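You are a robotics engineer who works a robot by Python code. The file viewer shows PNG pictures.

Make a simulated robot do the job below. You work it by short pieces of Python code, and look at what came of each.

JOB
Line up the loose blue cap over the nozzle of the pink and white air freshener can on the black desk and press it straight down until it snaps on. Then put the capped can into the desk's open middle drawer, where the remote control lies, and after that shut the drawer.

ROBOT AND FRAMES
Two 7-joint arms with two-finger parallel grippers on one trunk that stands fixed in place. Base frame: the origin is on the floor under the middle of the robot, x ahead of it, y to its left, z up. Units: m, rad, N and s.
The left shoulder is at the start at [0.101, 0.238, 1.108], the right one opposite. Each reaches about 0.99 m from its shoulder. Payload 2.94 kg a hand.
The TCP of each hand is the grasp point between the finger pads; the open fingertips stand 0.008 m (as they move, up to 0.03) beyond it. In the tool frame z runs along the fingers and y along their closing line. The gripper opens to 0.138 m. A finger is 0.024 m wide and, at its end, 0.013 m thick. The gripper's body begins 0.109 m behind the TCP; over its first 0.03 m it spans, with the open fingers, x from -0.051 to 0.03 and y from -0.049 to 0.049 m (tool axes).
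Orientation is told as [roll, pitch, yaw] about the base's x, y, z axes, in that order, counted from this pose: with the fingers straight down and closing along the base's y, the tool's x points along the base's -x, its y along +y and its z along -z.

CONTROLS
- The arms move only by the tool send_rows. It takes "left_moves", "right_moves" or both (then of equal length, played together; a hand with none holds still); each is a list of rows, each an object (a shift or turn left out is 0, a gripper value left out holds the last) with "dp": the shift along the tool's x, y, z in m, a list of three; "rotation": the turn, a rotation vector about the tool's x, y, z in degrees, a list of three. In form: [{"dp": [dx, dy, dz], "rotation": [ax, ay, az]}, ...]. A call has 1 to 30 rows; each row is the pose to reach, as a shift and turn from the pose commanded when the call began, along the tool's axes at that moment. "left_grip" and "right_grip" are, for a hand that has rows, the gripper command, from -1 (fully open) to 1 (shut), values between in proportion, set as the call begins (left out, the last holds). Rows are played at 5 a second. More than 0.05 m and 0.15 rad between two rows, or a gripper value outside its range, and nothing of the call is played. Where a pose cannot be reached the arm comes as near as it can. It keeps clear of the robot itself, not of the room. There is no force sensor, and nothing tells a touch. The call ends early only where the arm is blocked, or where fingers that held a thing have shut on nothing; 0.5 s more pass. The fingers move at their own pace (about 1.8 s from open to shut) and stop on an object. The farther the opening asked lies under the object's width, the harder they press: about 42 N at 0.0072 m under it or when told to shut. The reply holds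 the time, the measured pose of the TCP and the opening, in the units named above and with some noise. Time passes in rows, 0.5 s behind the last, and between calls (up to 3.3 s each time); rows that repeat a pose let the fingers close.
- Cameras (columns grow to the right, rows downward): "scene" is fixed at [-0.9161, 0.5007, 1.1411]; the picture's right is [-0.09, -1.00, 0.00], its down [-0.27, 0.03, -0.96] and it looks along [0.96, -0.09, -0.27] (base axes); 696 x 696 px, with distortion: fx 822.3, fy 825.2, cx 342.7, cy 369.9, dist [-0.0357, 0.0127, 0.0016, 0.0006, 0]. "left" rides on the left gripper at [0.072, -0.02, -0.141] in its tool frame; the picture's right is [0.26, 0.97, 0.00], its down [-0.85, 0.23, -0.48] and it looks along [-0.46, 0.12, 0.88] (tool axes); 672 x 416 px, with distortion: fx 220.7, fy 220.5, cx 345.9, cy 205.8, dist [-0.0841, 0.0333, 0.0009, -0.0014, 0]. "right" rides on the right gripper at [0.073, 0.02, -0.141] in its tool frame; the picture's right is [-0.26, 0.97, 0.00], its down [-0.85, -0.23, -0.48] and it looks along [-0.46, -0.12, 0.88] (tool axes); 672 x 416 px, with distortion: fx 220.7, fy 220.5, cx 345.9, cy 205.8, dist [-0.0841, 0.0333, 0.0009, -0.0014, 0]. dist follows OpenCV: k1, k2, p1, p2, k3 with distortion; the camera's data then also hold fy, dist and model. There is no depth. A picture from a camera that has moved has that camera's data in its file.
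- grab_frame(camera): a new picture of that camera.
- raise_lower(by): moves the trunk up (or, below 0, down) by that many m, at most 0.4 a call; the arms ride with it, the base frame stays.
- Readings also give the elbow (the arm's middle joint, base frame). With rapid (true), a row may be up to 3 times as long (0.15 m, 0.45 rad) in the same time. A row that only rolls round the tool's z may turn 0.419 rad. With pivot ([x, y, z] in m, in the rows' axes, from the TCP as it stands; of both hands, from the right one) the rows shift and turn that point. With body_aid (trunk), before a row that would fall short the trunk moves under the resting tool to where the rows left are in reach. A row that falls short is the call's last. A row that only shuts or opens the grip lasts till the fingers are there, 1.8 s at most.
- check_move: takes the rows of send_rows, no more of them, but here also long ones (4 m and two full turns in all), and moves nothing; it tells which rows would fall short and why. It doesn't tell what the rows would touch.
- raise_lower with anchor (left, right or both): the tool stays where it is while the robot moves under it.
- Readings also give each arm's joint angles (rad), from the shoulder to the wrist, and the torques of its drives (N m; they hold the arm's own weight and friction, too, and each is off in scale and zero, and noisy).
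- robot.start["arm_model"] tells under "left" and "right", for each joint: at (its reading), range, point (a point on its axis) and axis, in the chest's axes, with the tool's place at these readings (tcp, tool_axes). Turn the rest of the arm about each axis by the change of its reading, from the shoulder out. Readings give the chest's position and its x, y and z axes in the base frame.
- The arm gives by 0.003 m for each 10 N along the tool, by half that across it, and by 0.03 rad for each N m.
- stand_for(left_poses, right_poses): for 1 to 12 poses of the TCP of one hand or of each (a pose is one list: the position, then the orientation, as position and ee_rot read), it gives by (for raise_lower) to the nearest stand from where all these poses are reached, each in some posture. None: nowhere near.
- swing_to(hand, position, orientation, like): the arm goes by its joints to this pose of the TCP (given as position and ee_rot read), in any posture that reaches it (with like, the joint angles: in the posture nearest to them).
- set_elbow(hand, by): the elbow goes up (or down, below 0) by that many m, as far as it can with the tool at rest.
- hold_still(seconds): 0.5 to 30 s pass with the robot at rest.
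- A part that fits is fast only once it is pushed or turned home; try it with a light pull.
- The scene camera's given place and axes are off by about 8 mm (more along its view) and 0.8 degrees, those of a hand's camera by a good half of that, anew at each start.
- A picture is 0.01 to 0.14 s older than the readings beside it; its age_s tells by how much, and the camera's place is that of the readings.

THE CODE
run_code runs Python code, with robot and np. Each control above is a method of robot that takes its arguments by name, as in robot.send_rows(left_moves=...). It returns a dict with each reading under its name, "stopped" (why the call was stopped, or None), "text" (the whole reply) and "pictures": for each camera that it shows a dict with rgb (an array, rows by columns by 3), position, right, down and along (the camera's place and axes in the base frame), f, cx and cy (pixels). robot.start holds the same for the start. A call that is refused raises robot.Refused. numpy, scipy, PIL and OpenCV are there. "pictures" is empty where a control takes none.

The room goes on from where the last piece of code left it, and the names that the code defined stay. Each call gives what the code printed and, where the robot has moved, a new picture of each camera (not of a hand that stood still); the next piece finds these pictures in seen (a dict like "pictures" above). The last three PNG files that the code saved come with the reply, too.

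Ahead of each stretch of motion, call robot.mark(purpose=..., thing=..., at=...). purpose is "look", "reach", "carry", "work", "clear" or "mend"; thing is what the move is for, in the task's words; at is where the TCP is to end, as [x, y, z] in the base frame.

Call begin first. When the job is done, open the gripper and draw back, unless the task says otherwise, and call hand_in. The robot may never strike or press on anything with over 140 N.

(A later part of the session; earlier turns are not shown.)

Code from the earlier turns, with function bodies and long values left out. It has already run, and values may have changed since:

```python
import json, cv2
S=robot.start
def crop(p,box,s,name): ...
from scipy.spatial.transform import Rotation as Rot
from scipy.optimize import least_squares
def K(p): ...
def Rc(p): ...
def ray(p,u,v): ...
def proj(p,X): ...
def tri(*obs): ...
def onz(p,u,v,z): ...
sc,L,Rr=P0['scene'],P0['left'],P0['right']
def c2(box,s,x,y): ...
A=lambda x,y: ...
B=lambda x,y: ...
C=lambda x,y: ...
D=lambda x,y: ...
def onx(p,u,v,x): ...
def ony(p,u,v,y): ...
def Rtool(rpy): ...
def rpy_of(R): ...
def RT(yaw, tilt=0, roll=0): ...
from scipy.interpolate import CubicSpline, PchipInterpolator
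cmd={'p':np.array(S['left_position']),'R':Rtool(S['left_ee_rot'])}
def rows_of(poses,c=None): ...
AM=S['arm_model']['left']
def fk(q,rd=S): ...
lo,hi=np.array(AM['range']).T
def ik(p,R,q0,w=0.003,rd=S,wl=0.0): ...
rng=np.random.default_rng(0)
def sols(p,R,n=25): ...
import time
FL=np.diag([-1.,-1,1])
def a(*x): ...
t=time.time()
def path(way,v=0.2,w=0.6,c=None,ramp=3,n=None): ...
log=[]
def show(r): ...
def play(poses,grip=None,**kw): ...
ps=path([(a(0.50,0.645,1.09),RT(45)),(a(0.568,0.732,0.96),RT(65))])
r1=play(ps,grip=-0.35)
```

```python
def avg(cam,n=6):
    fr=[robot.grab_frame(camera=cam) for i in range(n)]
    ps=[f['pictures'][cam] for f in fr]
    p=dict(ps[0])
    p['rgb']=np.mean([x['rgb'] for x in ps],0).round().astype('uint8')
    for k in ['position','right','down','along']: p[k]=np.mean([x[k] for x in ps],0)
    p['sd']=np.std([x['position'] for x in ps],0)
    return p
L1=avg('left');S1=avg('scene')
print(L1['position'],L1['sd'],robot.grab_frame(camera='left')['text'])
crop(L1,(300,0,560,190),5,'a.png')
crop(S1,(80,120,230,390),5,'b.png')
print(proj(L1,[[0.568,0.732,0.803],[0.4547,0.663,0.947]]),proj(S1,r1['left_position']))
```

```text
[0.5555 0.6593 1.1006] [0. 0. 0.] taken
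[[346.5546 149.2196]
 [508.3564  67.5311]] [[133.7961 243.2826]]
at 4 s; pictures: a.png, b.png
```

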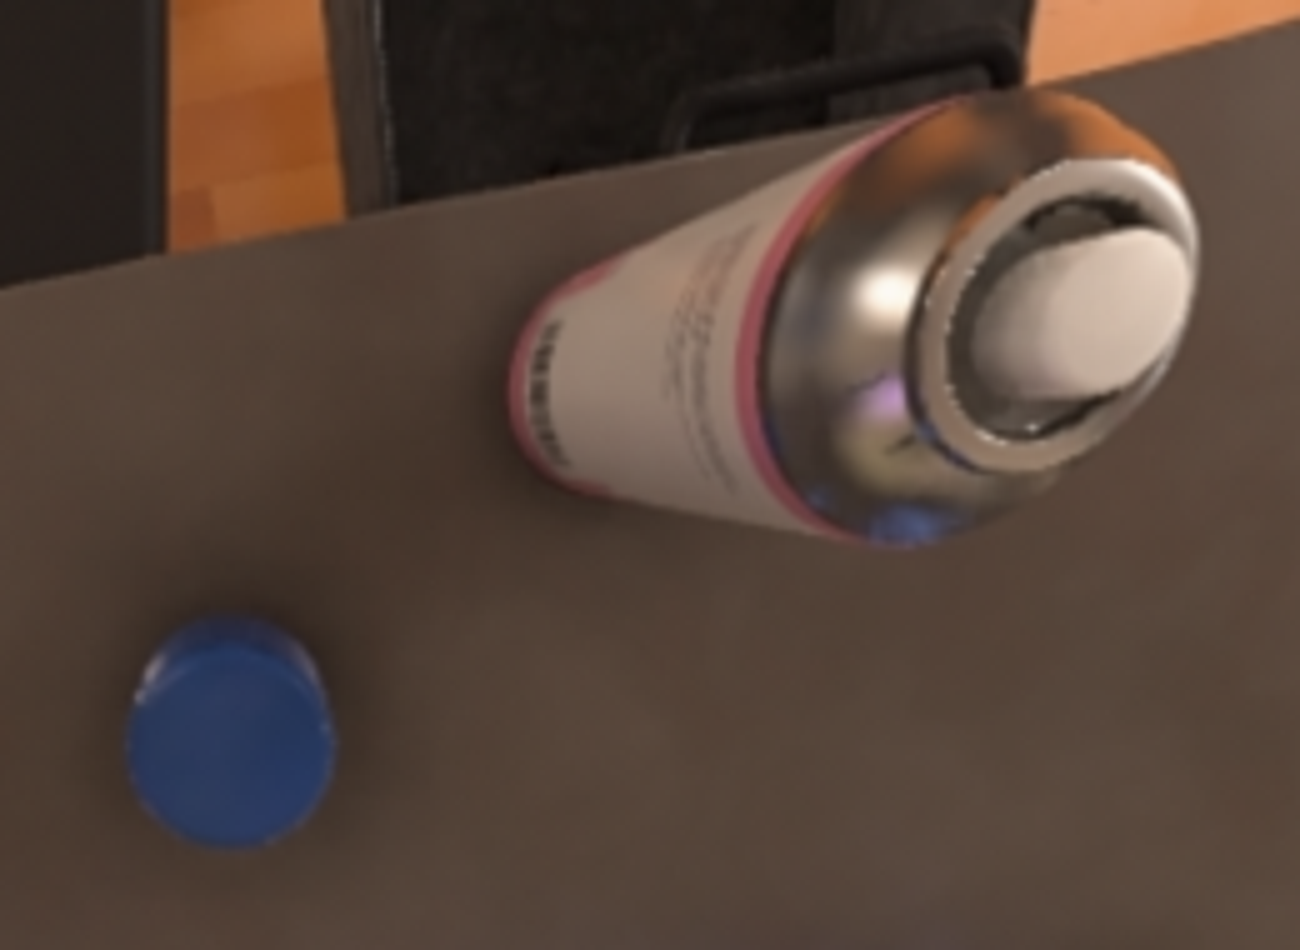

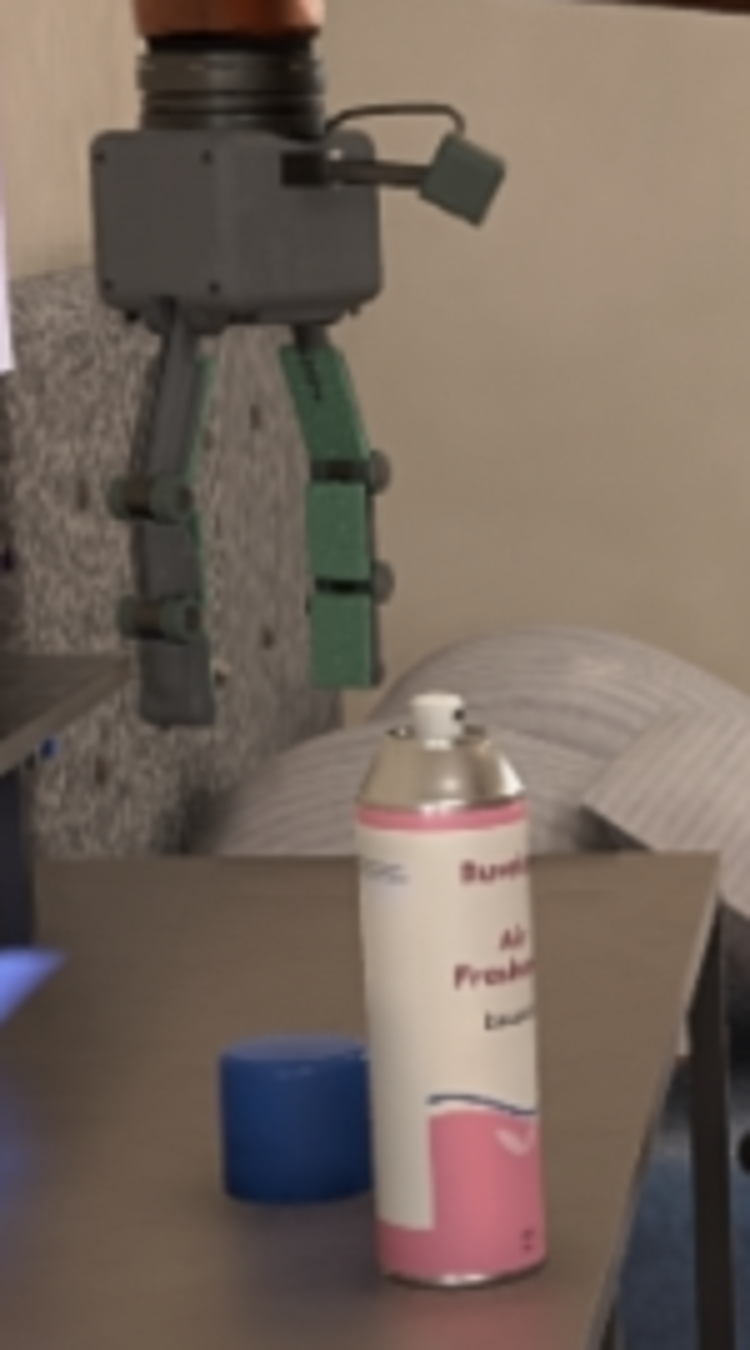

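```python
E=lambda x,y:c2((300,0),5,x,y); F_=lambda x,y:c2((80,120),5,x,y)
print('nozzle',tri((L,*B(767,922)),(L1,*E(1122,308))),tri((sc,*A(405,119)),(L,*B(767,922)),(L1,*E(1122,308))))
print('cap',tri((L,*B(700,985)),(L1,*E(231,746))),tri((sc,*A(236,538)),(L,*B(700,985)),(L1,*E(231,746))))
crop(L1,(190,150,490,320),5,'a.png')
crop(L,(160,150,520,330),4,'b.png')
crop(sc,(220,0,370,130),8,'c.png')
```

```text
nozzle (array([0.4518, 0.661 , 0.9554]), [array([ 0., -0.]), array([-0., -0.])]) (array([0.451 , 0.6615, 0.9505]), [array([-0.6, -1.9]), array([-0.4, -1.5]), array([-4.9,  1.7])])
cap (array([0.5683, 0.7314, 0.8055]), [array([-0.3,  0. ]), array([0.4, 0.5])]) (array([0.5685, 0.7318, 0.8047]), [array([ 0.2, -0. ]), array([-0.3, -0. ]), array([0.4, 0.7])])
at 4 s; pictures: a.png, b.png, c.png
```

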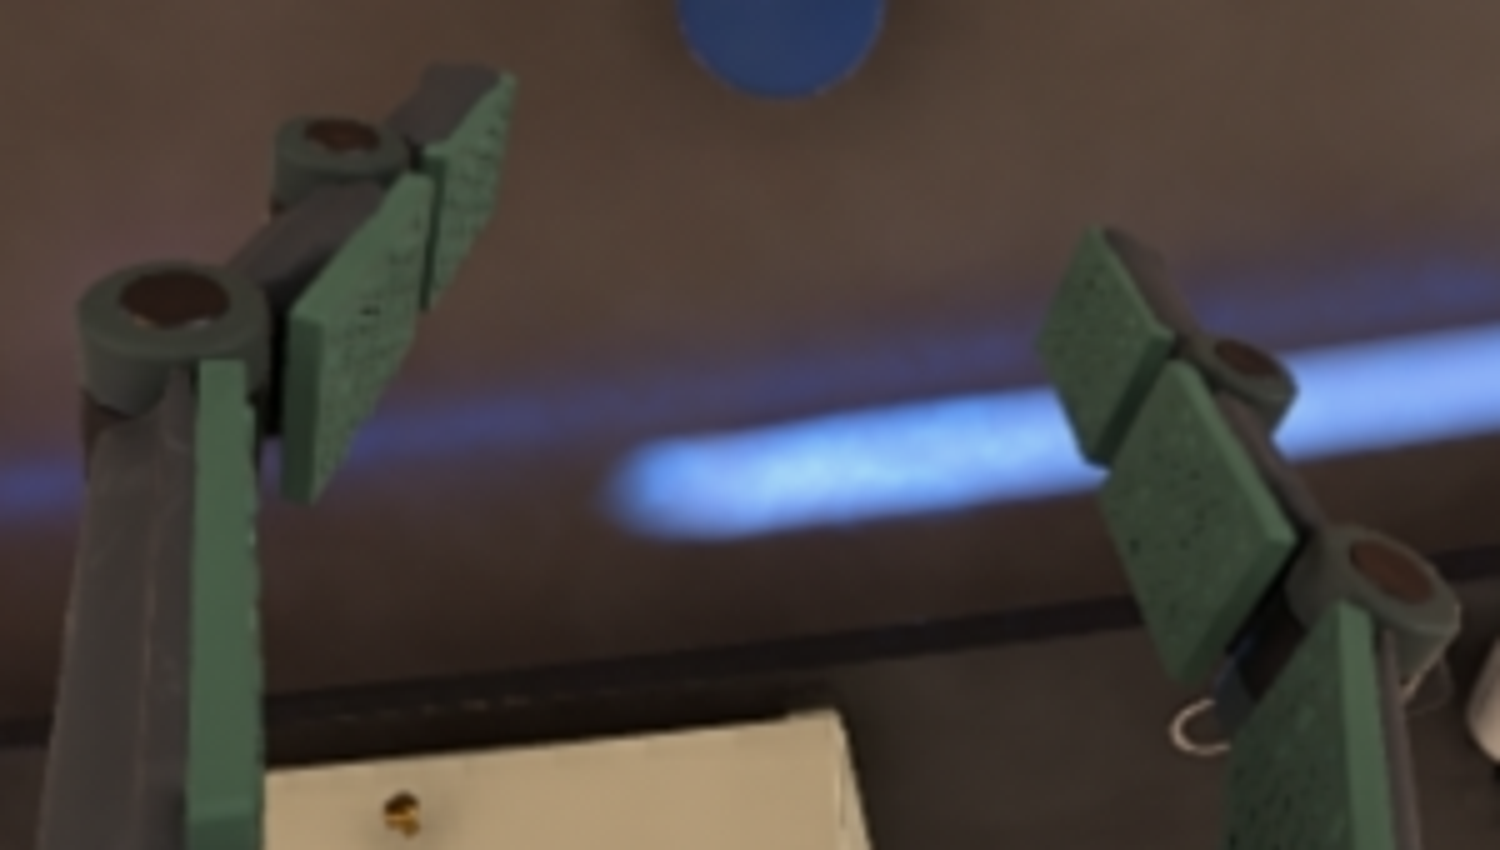

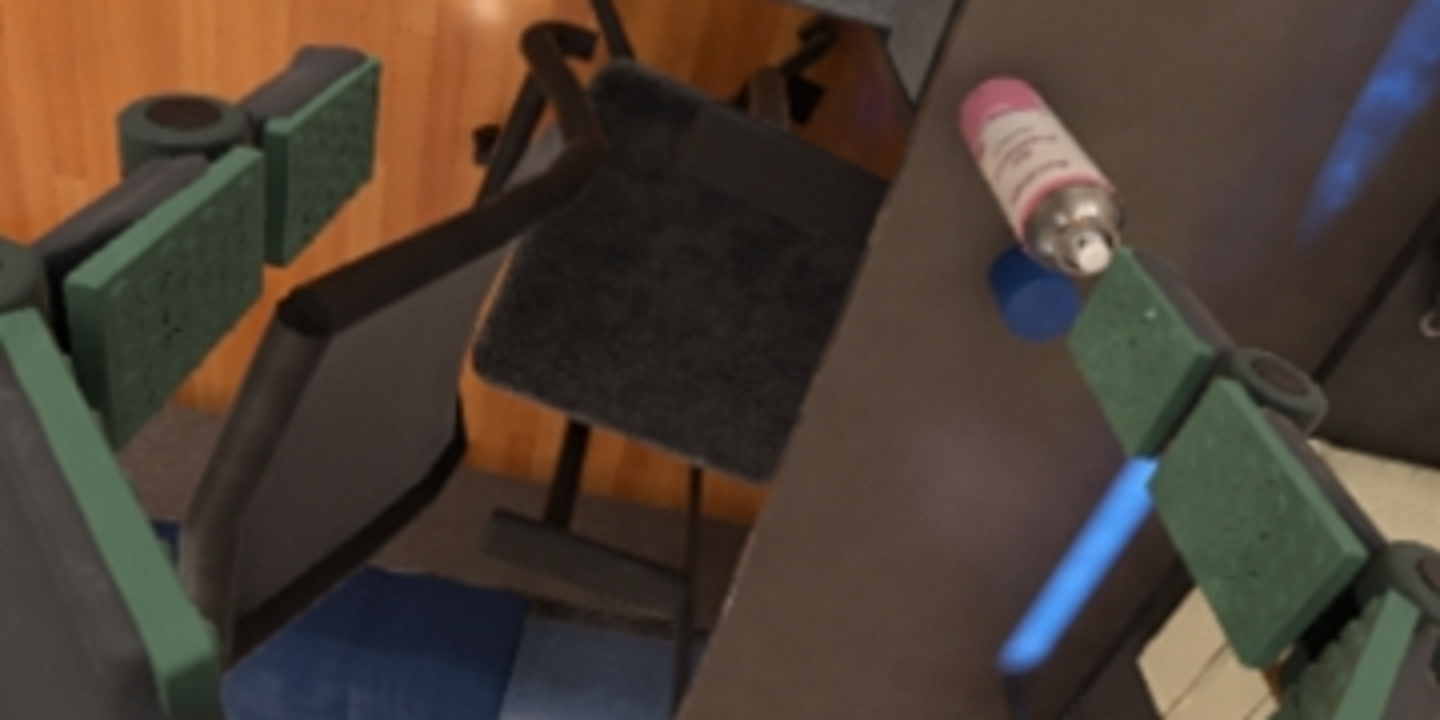

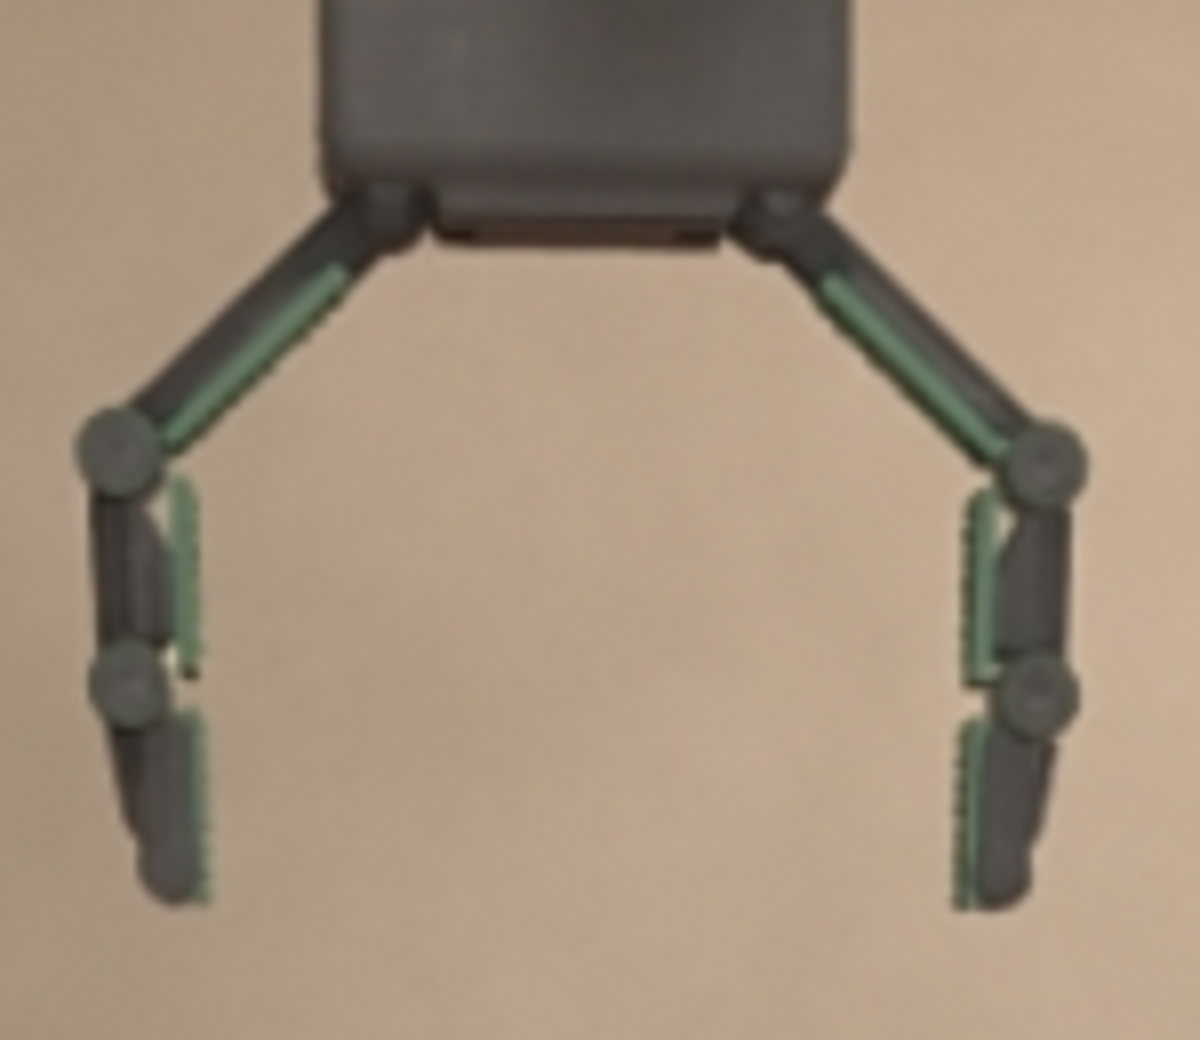

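```python
G=lambda x,y:c2((220,0),8,x,y);H=lambda x,y:c2((160,150),4,x,y);I_=lambda x,y:c2((190,150),5,x,y);J=lambda x,y:c2((0,0),2,x,y)
def corr(p,d):
    q=dict(p);R=Rc(p);U,_,Vt=np.linalg.svd(R);R=U@Vt
    q['position']=np.array(p['position'])+R.T@d[:3]
    R2=Rot.from_rotvec(d[3:]).as_matrix()@R
    q['right'],q['down'],q['along']=R2;return q
def T(r): return np.array(r['left_position']),Rtool(r['left_ee_rot'])
T0=T(S);T1=T(r1)
print('mount',T0[1].T@(L['position']-T0[0]),T1[1].T@(L1['position']-T1[0]));print(Rc(L)@T0[1],Rc(L1)@T1[1])
# tool features: name, signs(x,y), picture, which cam, tool pose, pixel
TF=[('k10',1,1,sc,0,T0,G(120,453)),('k10',1,-1,sc,0,T0,G(1046,465)),('k20',1,1,sc,0,T0,G(128,685)),('k20',1,-1,sc,0,T0,G(1038,696)),
('k10',1,-1,L,1,T0,J(286,435)),('k10',1,1,L,1,T0,J(1048,597)),('k20',1,-1,L,1,T0,H(183,114)),('k20',1,1,L,1,T0,H(1278,374)),
('t0',1,-1,L,1,T0,H(379,60)),('t0',1,1,L,1,T0,H(1117,250)),('t0',-1,-1,L,1,T0,H(374,177)),('t0',-1,1,L,1,T0,H(1068,340)),('t0',0,1,sc,0,T0,G(207,905)),('t0',0,-1,sc,0,T0,G(955,911)),
('k11',1,-1,L1,1,T1,I_(174,298)),('k11',1,1,L1,1,T1,I_(1390,573)),('k21',1,-1,L1,1,T1,I_(342,134)),('k21',1,1,L1,1,T1,I_(1245,357)),
('t1',1,-1,L1,1,T1,I_(516,76)),('t1',1,1,L1,1,T1,I_(1090,228)),('t1',-1,-1,L1,1,T1,I_(497,205)),('t1',-1,1,L1,1,T1,I_(1036,343)),
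('k11',1,1,S1,0,T1,F_(178,497)),('k21',1,1,S1,0,T1,F_(186,618)),('t1',-1,-1,S1,0,T1,F_(313,685)),('t1',1,-1,S1,0,T1,F_(370,686))]
tf0=dict(k10=[.016,.085,-.07],k20=[.015,.083,-.03],t0=[.011,.069,.008],k11=[.016,.06,-.055],k21=[.015,.06,-.015],t1=[.011,.046,.024])
WF=[('noz',sc,0,A(405,119)),('noz',L,1,B(767,922)),('noz',L1,1,E(1122,308)),('cap',sc,0,A(236,538)),('cap',L,1,B(700,985)),('cap',L1,1,E(231,746)),
('dn',sc,0,D(72,180)),('dn',L,1,B(775,185)),('df',sc,0,A(745,302)),('df',L,1,J(656,674)),
('hn',sc,0,D(175,367)),('hn',L,1,B(590,380)),('hn',L1,1,E(995,45)),('hf',sc,0,D(190,267)),('hf',L,1,B(535,560)),('hf',L1,1,E(688,103))]
wf0=dict(noz=[.452,.661,.95],cap=[.568,.732,.805],dn=[.18,.615,.753],df=[1.28,.615,.75],hn=[.284,.59,.64],hf=[.39,.59,.64])
def bundle(verbose=True):
    tn=list(tf0);wn=list(wf0)
    x0=np.r_[np.zeros(12),np.ravel([tf0[k] for k in tn]),np.ravel([wf0[k] for k in wn])]
    def un(x): return x[:12].reshape(2,6),dict(zip(tn,x[12:12+3*len(tn)].reshape(-1,3))),dict(zip(wn,x[12+3*len(tn):].reshape(-1,3)))
    def f(x):
        d,tf,wf=un(x);res=[]
        for n,sx,sy,p,c,(tp,tR),px in TF: res+=list((proj(corr(p,d[c]),tp+tR@(tf[n]*[sx,sy,1]))[0]-px)/0.5)
        for n,p,c,px in WF: res+=list((proj(corr(p,d[c]),wf[n])[0]-px)/0.6)
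        res+=list(d[0]/[.006,.006,.012,.01,.01,.01])+list(d[1]/[.003,.003,.004,.005,.005,.005])
        res+=[(tf['t0'][2]-.008)/.001,(wf['dn'][2]-wf['df'][2])/.001,(wf['hn'][2]-wf['hf'][2])/.001,(tf['k10'][0]-tf['k11'][0])/.0002,(tf['k20'][0]-tf['k21'][0])/.0002]
        return np.array(res)
    s=least_squares(f,x0,x_scale=0.01,loss='soft_l1')
    d,tf,wf=un(s.x)
    if verbose: print(d,tf,wf,sep='\n');print(s.fun.round(1))
    return d,tf,wf
dc,tf,wf=bundle()
```

```text
mount [ 0.0739 -0.019  -0.1406] [ 0.0695 -0.0201 -0.1403]
[[ 0.2621  0.965   0.0003]
 [-0.8483  0.2305 -0.4768]
 [-0.4601  0.1248  0.879 ]] [[ 0.2629  0.9648 -0.0008]
 [-0.8494  0.231  -0.4744]
 [-0.4575  0.1254  0.8804]]
[[ 0.0026 -0.001   0.007  -0.0072  0.0004  0.0039]
 [ 0.     -0.0032  0.0017  0.0104  0.0072  0.0058]]
{'k10': array([ 0.013 ,  0.0843, -0.0696]), 'k20': array([ 0.0135,  0.0827, -0.0293]), 't0': array([0.0114, 0.0696, 0.0078]), 'k11': array([ 0.0128,  0.0594, -0.0567]), 'k21': array([ 0.0129,  0.0588, -0.0171]), 't1': array([0.011 , 0.0457, 0.0191])}
{'noz': array([0.4554, 0.6599, 0.9547]), 'cap': array([0.5708, 0.7283, 0.8139]), 'dn': array([0.1886, 0.6099, 0.7619]), 'df': array([1.2664, 0.6099, 0.7622]), 'hn': array([0.2963, 0.5853, 0.6474]), 'hf': array([0.3954, 0.5842, 0.6502])}
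[-2.4 -0.1  0.6 -0.5 -0.7  1.   0.2  0.1 -0.7  1.9 -8.3 -1.5 -0.5  0.6
 -5.4  0.6 -0.5  1.7 -4.3 -0.9 -2.3  0.1 -5.   0.3 -0.5  0.5  1.2 -0.
  0.9 -0.2  4.5  0.1  1.2 -1.3  4.2  0.1  1.2 -0.2  1.1 -1.4  0.1  0.1
  2.1 -1.9  2.7  0.2  3.1 -0.8 -0.1 -1.7 -2.2 -1.  -1.8  0.9  1.   1.8
 -0.  -0.5  0.2  0.4  1.6  2.5  0.1 -0.3  0.4 -0.2  0.7  0.1 -0.4  0.7
 -1.   0.1 -0.2 -0.5 -0.2  3.6  0.9 -0.1  0.3  0.6 -1.5 -1.  -0.3  0.8
  0.4 -0.2  0.6 -0.7  0.   0.4  0.  -1.1  0.4  2.1  1.4  1.2 -0.2 -0.3
 -2.8  0.9  2.7]
at 4 s; pictures: none, as the robot has not moved
```

```python
Mc=(Rc(L)@T0[1]+Rc(L1)@T1[1])/2;U,_,Vt=np.linalg.svd(Mc);Mc=U@Vt
def Tcam(p):
    R=Rc(p).T@Mc;U,_,Vt=np.linalg.svd(R);R=U@Vt
    return p['position']-R@a(0.072,-0.02,-0.141),R
for p,r in [(L,S),(L1,r1),(seen['left'],r1)]:
    t=Tcam(p);k=fk(r['left_joint angles'],r)
    print('cam',t[0],rpy_of(t[1]),'| read',r['left_position'],r['left_ee_rot'],'| fk',k[0],rpy_of(k[1]))
g=robot.grab_frame(camera='left');print(g.keys())
print(np.abs(g['pictures']['left']['rgb'].astype(int)-L1['rgb']).mean())
```

```text
cam [0.3555 0.4543 1.1902] [-0.0001 -0.0005 -0.0004] | read [0.3572, 0.4533, 1.1905] [0.0, 0.001, 0.0] | fk [0.3563 0.4524 1.1917] [-0.0011 -0.0014 -0.    ]
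cam [0.5684 0.7329 0.9596] [-0.0019 -0.0005  1.1294] | read [0.5674, 0.7309, 0.9604] [-0.002, -0.002, 1.129] | fk [0.5675 0.7317 0.9611] [-0.001  -0.0007  1.129 ]
cam [0.5684 0.7329 0.9596] [-0.0019 -0.0005  1.1294] | read [0.5674, 0.7309, 0.9604] [-0.002, -0.002, 1.129] | fk [0.5675 0.7317 0.9611] [-0.001  -0.0007  1.129 ]
dict_keys(['stopped', 'text', 'taken', 'pictures'])
0.8329720409798534
at 4 s; pictures: none, as the robot has not moved
```

```python
ps=path([(a(0.5695,0.730,0.802),RT(65))],v=0.14)
print(len(ps),robot.check_move(left_moves=rows_of(ps))['text'])
robot.mark(purpose='reach',thing='blue cap',at=[0.5695,0.730,0.802])
r2=play(ps)
L2=avg('left');S2=avg('scene')
crop(L2,(220,110,500,300),5,'a.png')
crop(S2,(90,240,210,390),8,'b.png')
print(Tcam(L2)[0],fk(r2['left_joint angles'],r2)[0])
```

```text
9 every row is in reach
stopped None clock 6.3
  left_position [0.5684, 0.7296, 0.8023]
  left_ee_rot [-0.002, -0.002, 1.128]
  left_gripper_width 0.0928
  left_joint angles [1.646, 0.668, 2.021, 1.18, 1.501, 1.447, 2.768]
  left_joint torques [23.7, 9.63, -9.01, -1.56, 1.26, -0.01, -0.26]
  left_elbow [0.4488, 0.3913, 1.1006]
  chest position [0.0578, 0.0002, 1.0818]
  cmd [0.5695 0.73   0.802 ] [0.     0.     1.1345]
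[0.5697 0.7298 0.8021] [0.5673 0.729  0.8035]
at 6 s; pictures: scene, left, a.png, b.png
```

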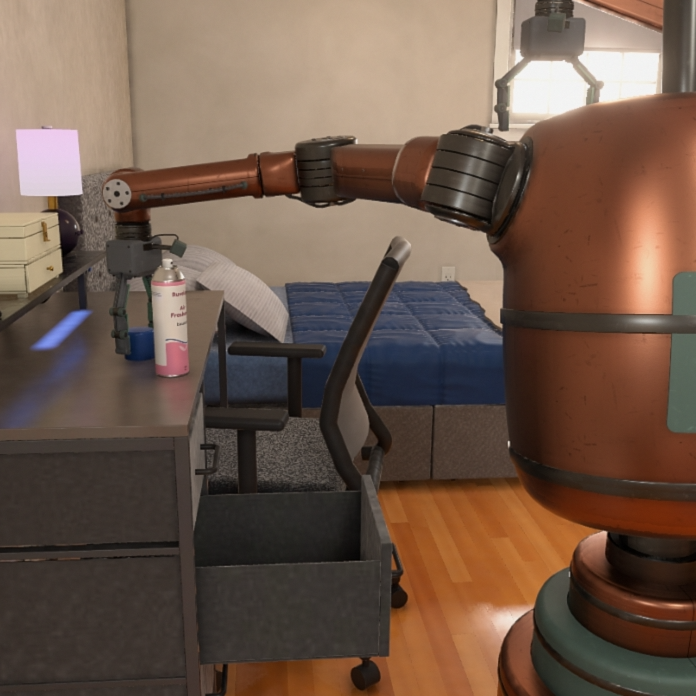

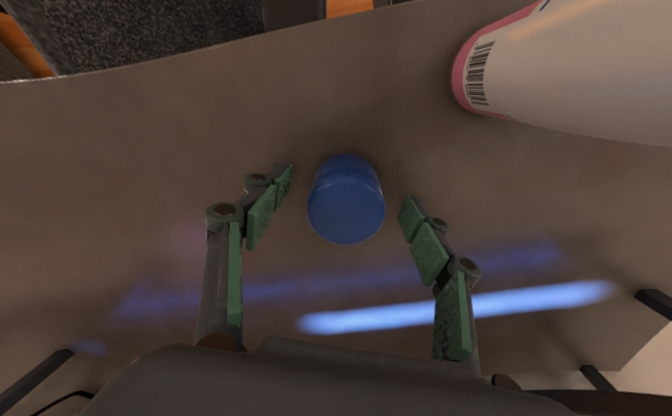

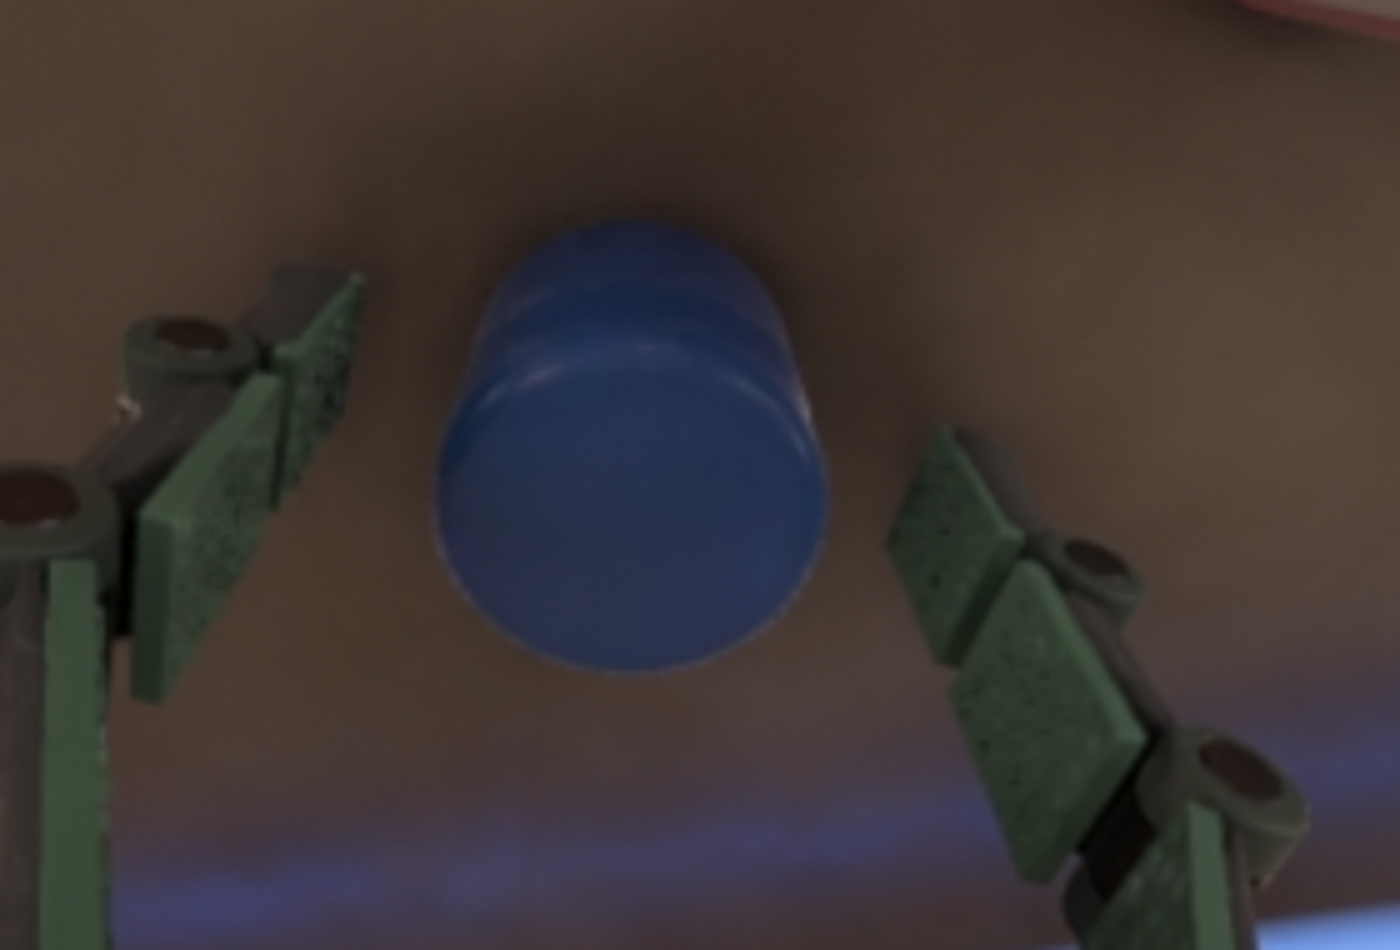

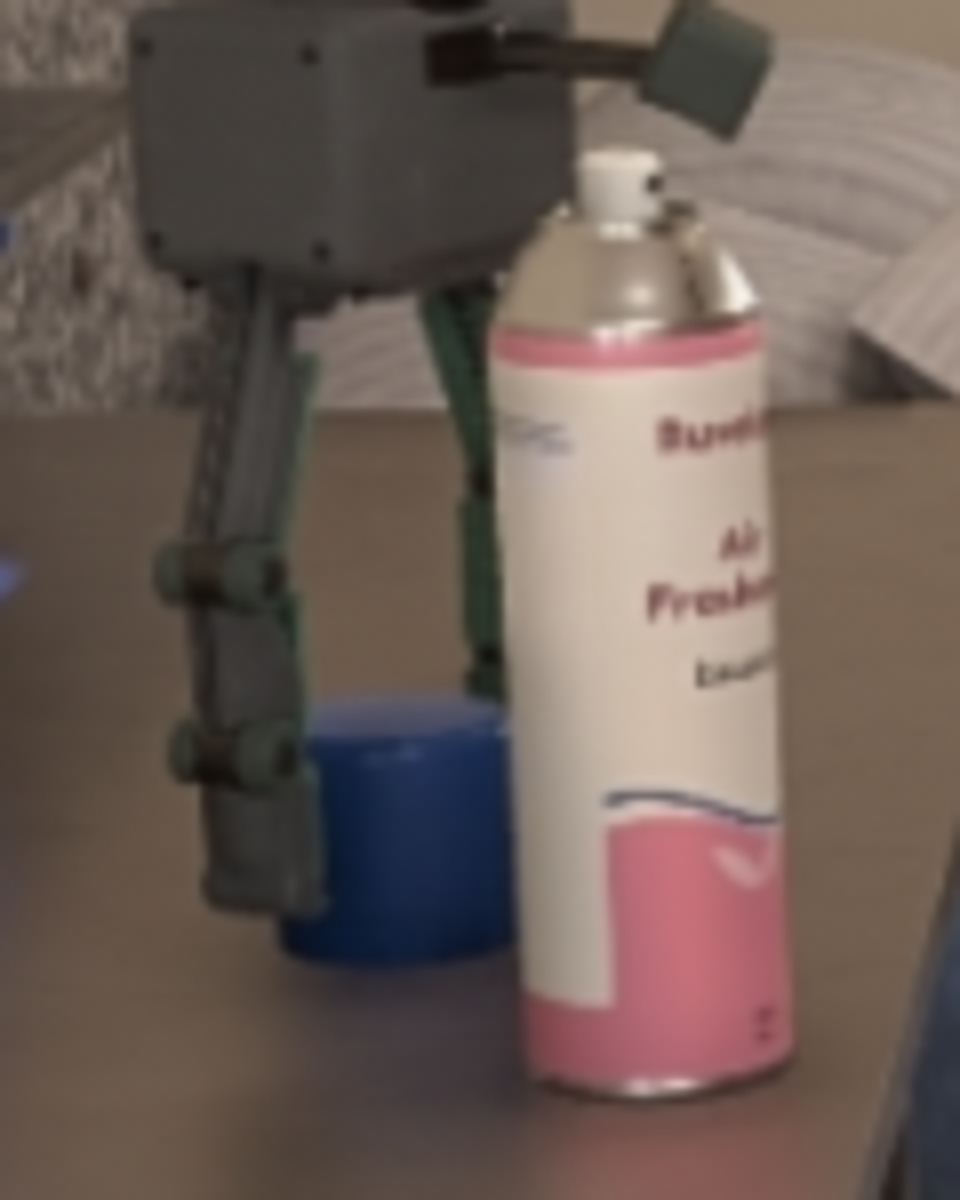

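```python
def rays(p,uv):
    x=cv2.undistortPointsIter(np.array(uv,float).reshape(-1,1,2),K(p),np.array(p['dist']),None,None,(3,50,1e-9))[:,0]
    d=np.c_[x,np.ones(len(x))]@Rc(p);return np.array(p['position']),d/np.linalg.norm(d,axis=1)[:,None]
def blue_contour(p,box,s=6,thr=None):
    im=cv2.resize(p['rgb'][box[1]:box[3],box[0]:box[2]].astype('float32'),None,fx=s,fy=s,interpolation=cv2.INTER_CUBIC)
    b=im[...,2]-im[...,0]
    if thr is None: thr=(np.median(b[b>10])+np.median(b[b<0]))/2
    m=(b>thr).astype('uint8');cs,_=cv2.findContours(m,cv2.RETR_EXTERNAL,cv2.CHAIN_APPROX_NONE)
    c=max(cs,key=cv2.contourArea)[:,0][::s]
    return (c+.5)/s-.5+box[:2]
def sil(p,uv,c,r,h,fil=0.002,ax=a(0,0,1)):
    o,d=rays(p,uv);t0=d@(c-o)
    X=o+d[:,None]*(t0[:,None]+np.linspace(-1,1,241)*np.hypot(r,h/2))[...,None]-c
    z=X@ax;rho=np.linalg.norm(X-z[...,None]*ax,axis=2)
    fl=np.where(z>0,fil,0.0005)
    q1=rho-r+fl;q2=np.abs(z)-h/2+fl
    sd=np.minimum(np.maximum(q1,q2),0)+np.hypot(np.maximum(q1,0),np.maximum(q2,0))-fl
    return sd.min(1)/t0*p['f']
cL1=blue_contour(L1,(315,112,378,180));cL2=blue_contour(L2,(298,144,395,255));cS=blue_contour(S1,(116,320,153,368));cS=cS[cS[:,0]<151]
for name,d in [('raw',np.zeros((2,6))),('corr',dc)]:
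    def f(x): 
        c=a(x[0],x[1],x[2]-x[4]/2)
        return np.r_[sil(corr(L1,d[1]),cL1,c,x[3],x[4]),sil(corr(L2,d[1]),cL2,c,x[3],x[4])]
    s=least_squares(f,[.57,.73,.81,.028,.05],x_scale=.01,loss='soft_l1',f_scale=.3,diff_step=1e-4)
    print(name,s.x,np.std(s.fun),'in tool',Tcam(L2)[1].T@(s.x[:3]-Tcam(L2)[0]))
```

```text
raw [0.57   0.7294 0.8165 0.0263 0.0516] 0.4832080723057697 in tool [ 0.0002 -0.0005 -0.0144]
corr [0.5716 0.731  0.8104 0.0271 0.0521] 0.34993699096117103 in tool [-0.0019 -0.0013 -0.0083]
at 6 s; pictures: none, as the robot has not moved
```

```python
r3=play([(cmd['p'],cmd['R'])],grip=0.45)
L3=avg('left');S3=avg('scene')
crop(L3,(220,110,500,300),5,'a.png')
crop(S3,(90,240,210,390),8,'b.png')
print(Tcam(L3)[0],fk(r3['left_joint angles'],r3)[0])
```

```text
stopped None clock 8.1
  left_position [0.5685, 0.7296, 0.8027]
  left_ee_rot [-0.002, -0.001, 1.136]
  left_gripper_width 0.0565
  left_joint angles [1.644, 0.67, 2.021, 1.176, 1.501, 1.45, 2.773]
  left_joint torques [22.8, 8.83, -8.61, -0.84, 1.12, 0.01, -0.28]
  left_elbow [0.4442, 0.3933, 1.1036]
  chest position [0.0577, 0.0, 1.0818]
  cmd [0.5695 0.73   0.802 ] [0.     0.     1.1345]
[0.5686 0.7295 0.8028] [0.567  0.7288 0.8032]
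at 8 s; pictures: scene, left, a.png, b.png
```

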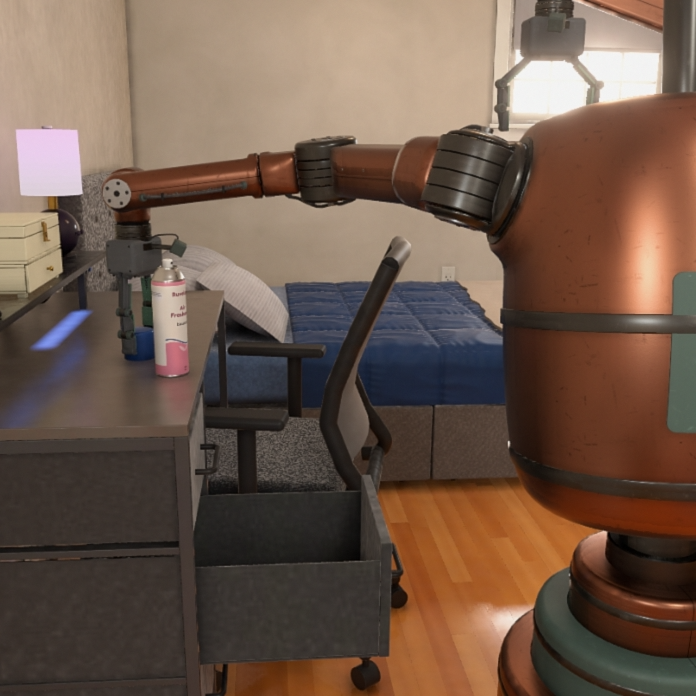

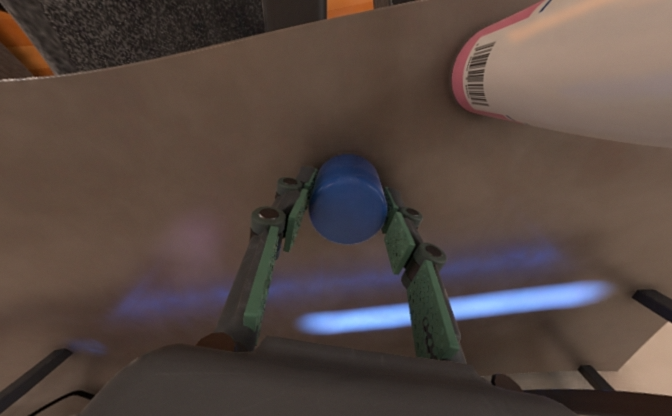

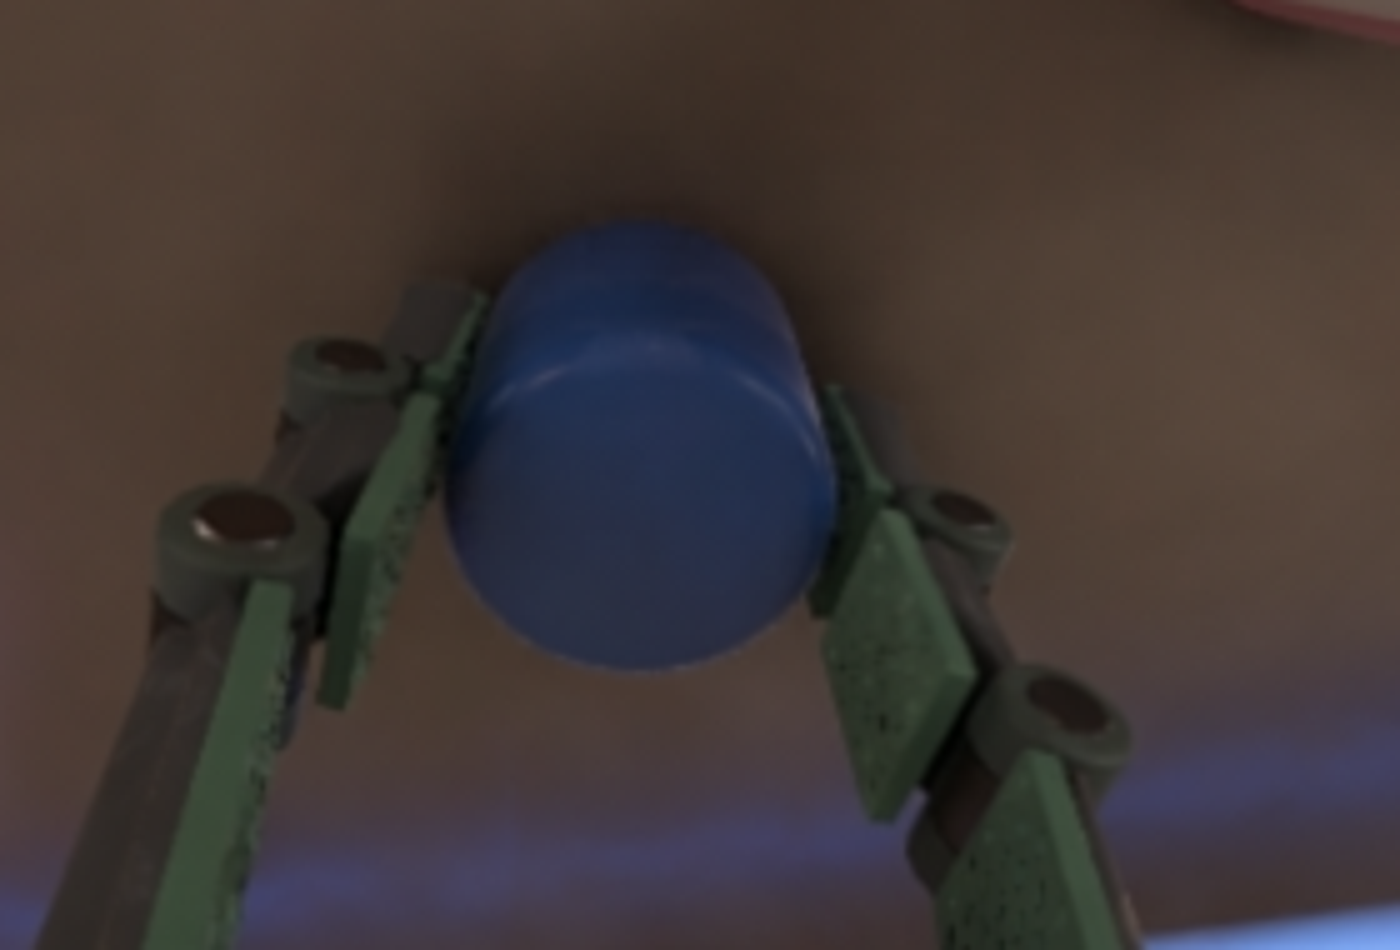

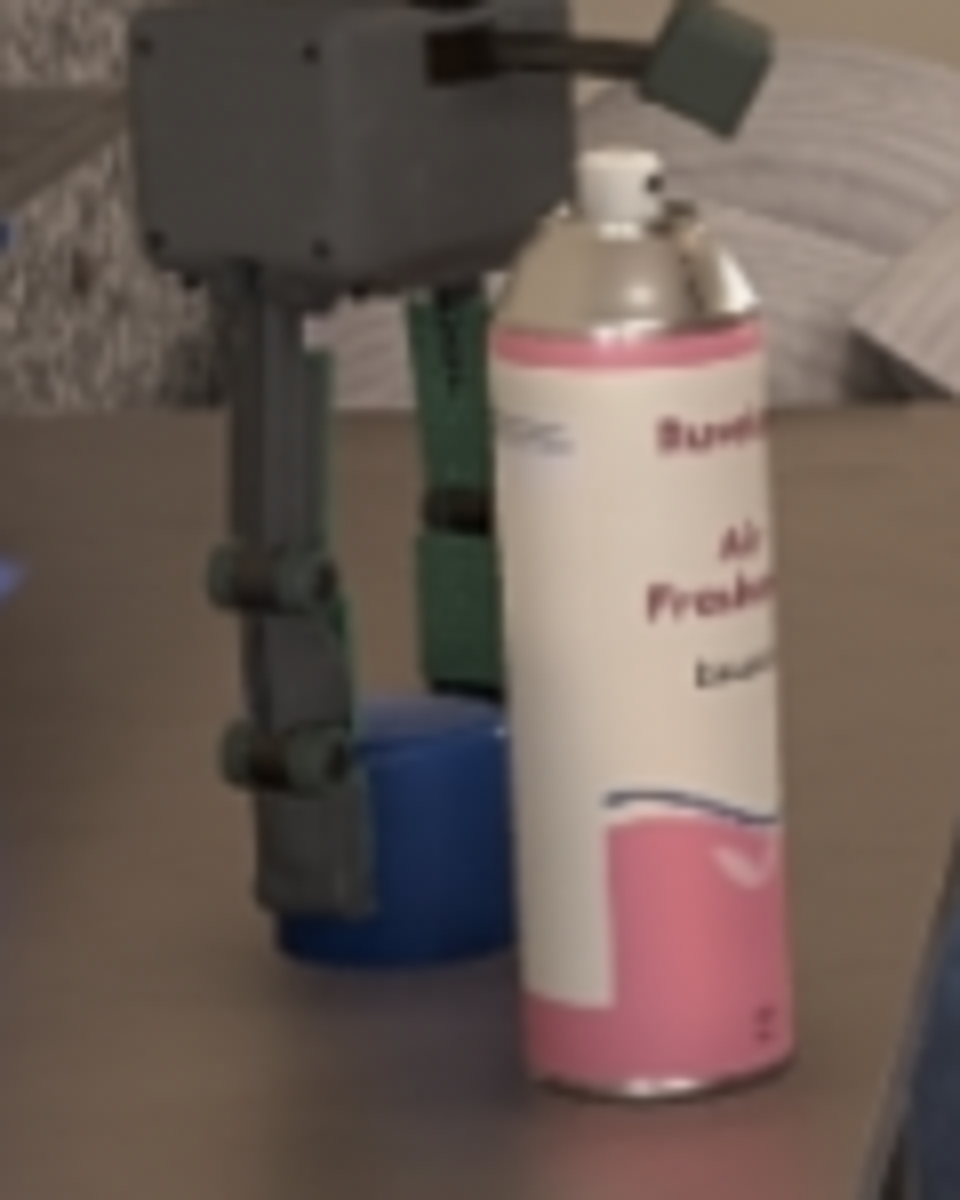

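```python
ps=path([(a(0.5695,0.730,0.87),RT(65)),(a(0.548,0.717,0.99),RT(65)),(a(0.50,0.688,1.032),RT(65)),(a(0.4545,0.661,1.012),RT(65))],v=0.17)
print(len(ps),robot.check_move(left_moves=rows_of(ps))['text'])
robot.mark(purpose='carry',thing='blue cap',at=[0.4545,0.661,1.012])
r4=play(ps)
L4=avg('left');S4=avg('scene')
crop(L4,(260,80,440,260),6,'a.png')
crop(S4,(120,190,220,320),9,'b.png')
print(Tcam(L4)[0],fk(r4['left_joint angles'],r4)[0])
```

```text
13 every row is in reach
stopped None clock 11.2
  left_position [0.4538, 0.6612, 1.012]
  left_ee_rot [-0.002, -0.001, 1.134]
  left_gripper_width 0.0565
  left_joint angles [2.04, 0.531, 1.686, 1.702, 1.213, 1.639, 2.445]
  left_joint torques [20.39, 1.36, -10.32, -4.28, 1.03, 0.13, -0.25]
  left_elbow [0.4484, 0.3045, 1.2343]
  chest position [0.0592, 0.0018, 1.0802]
  cmd [0.4545 0.661  1.012 ] [0.     0.     1.1345]
[0.4531 0.6609 1.0128] [0.4536 0.6625 1.0121]
at 11 s; pictures: scene, left, a.png, b.png
```

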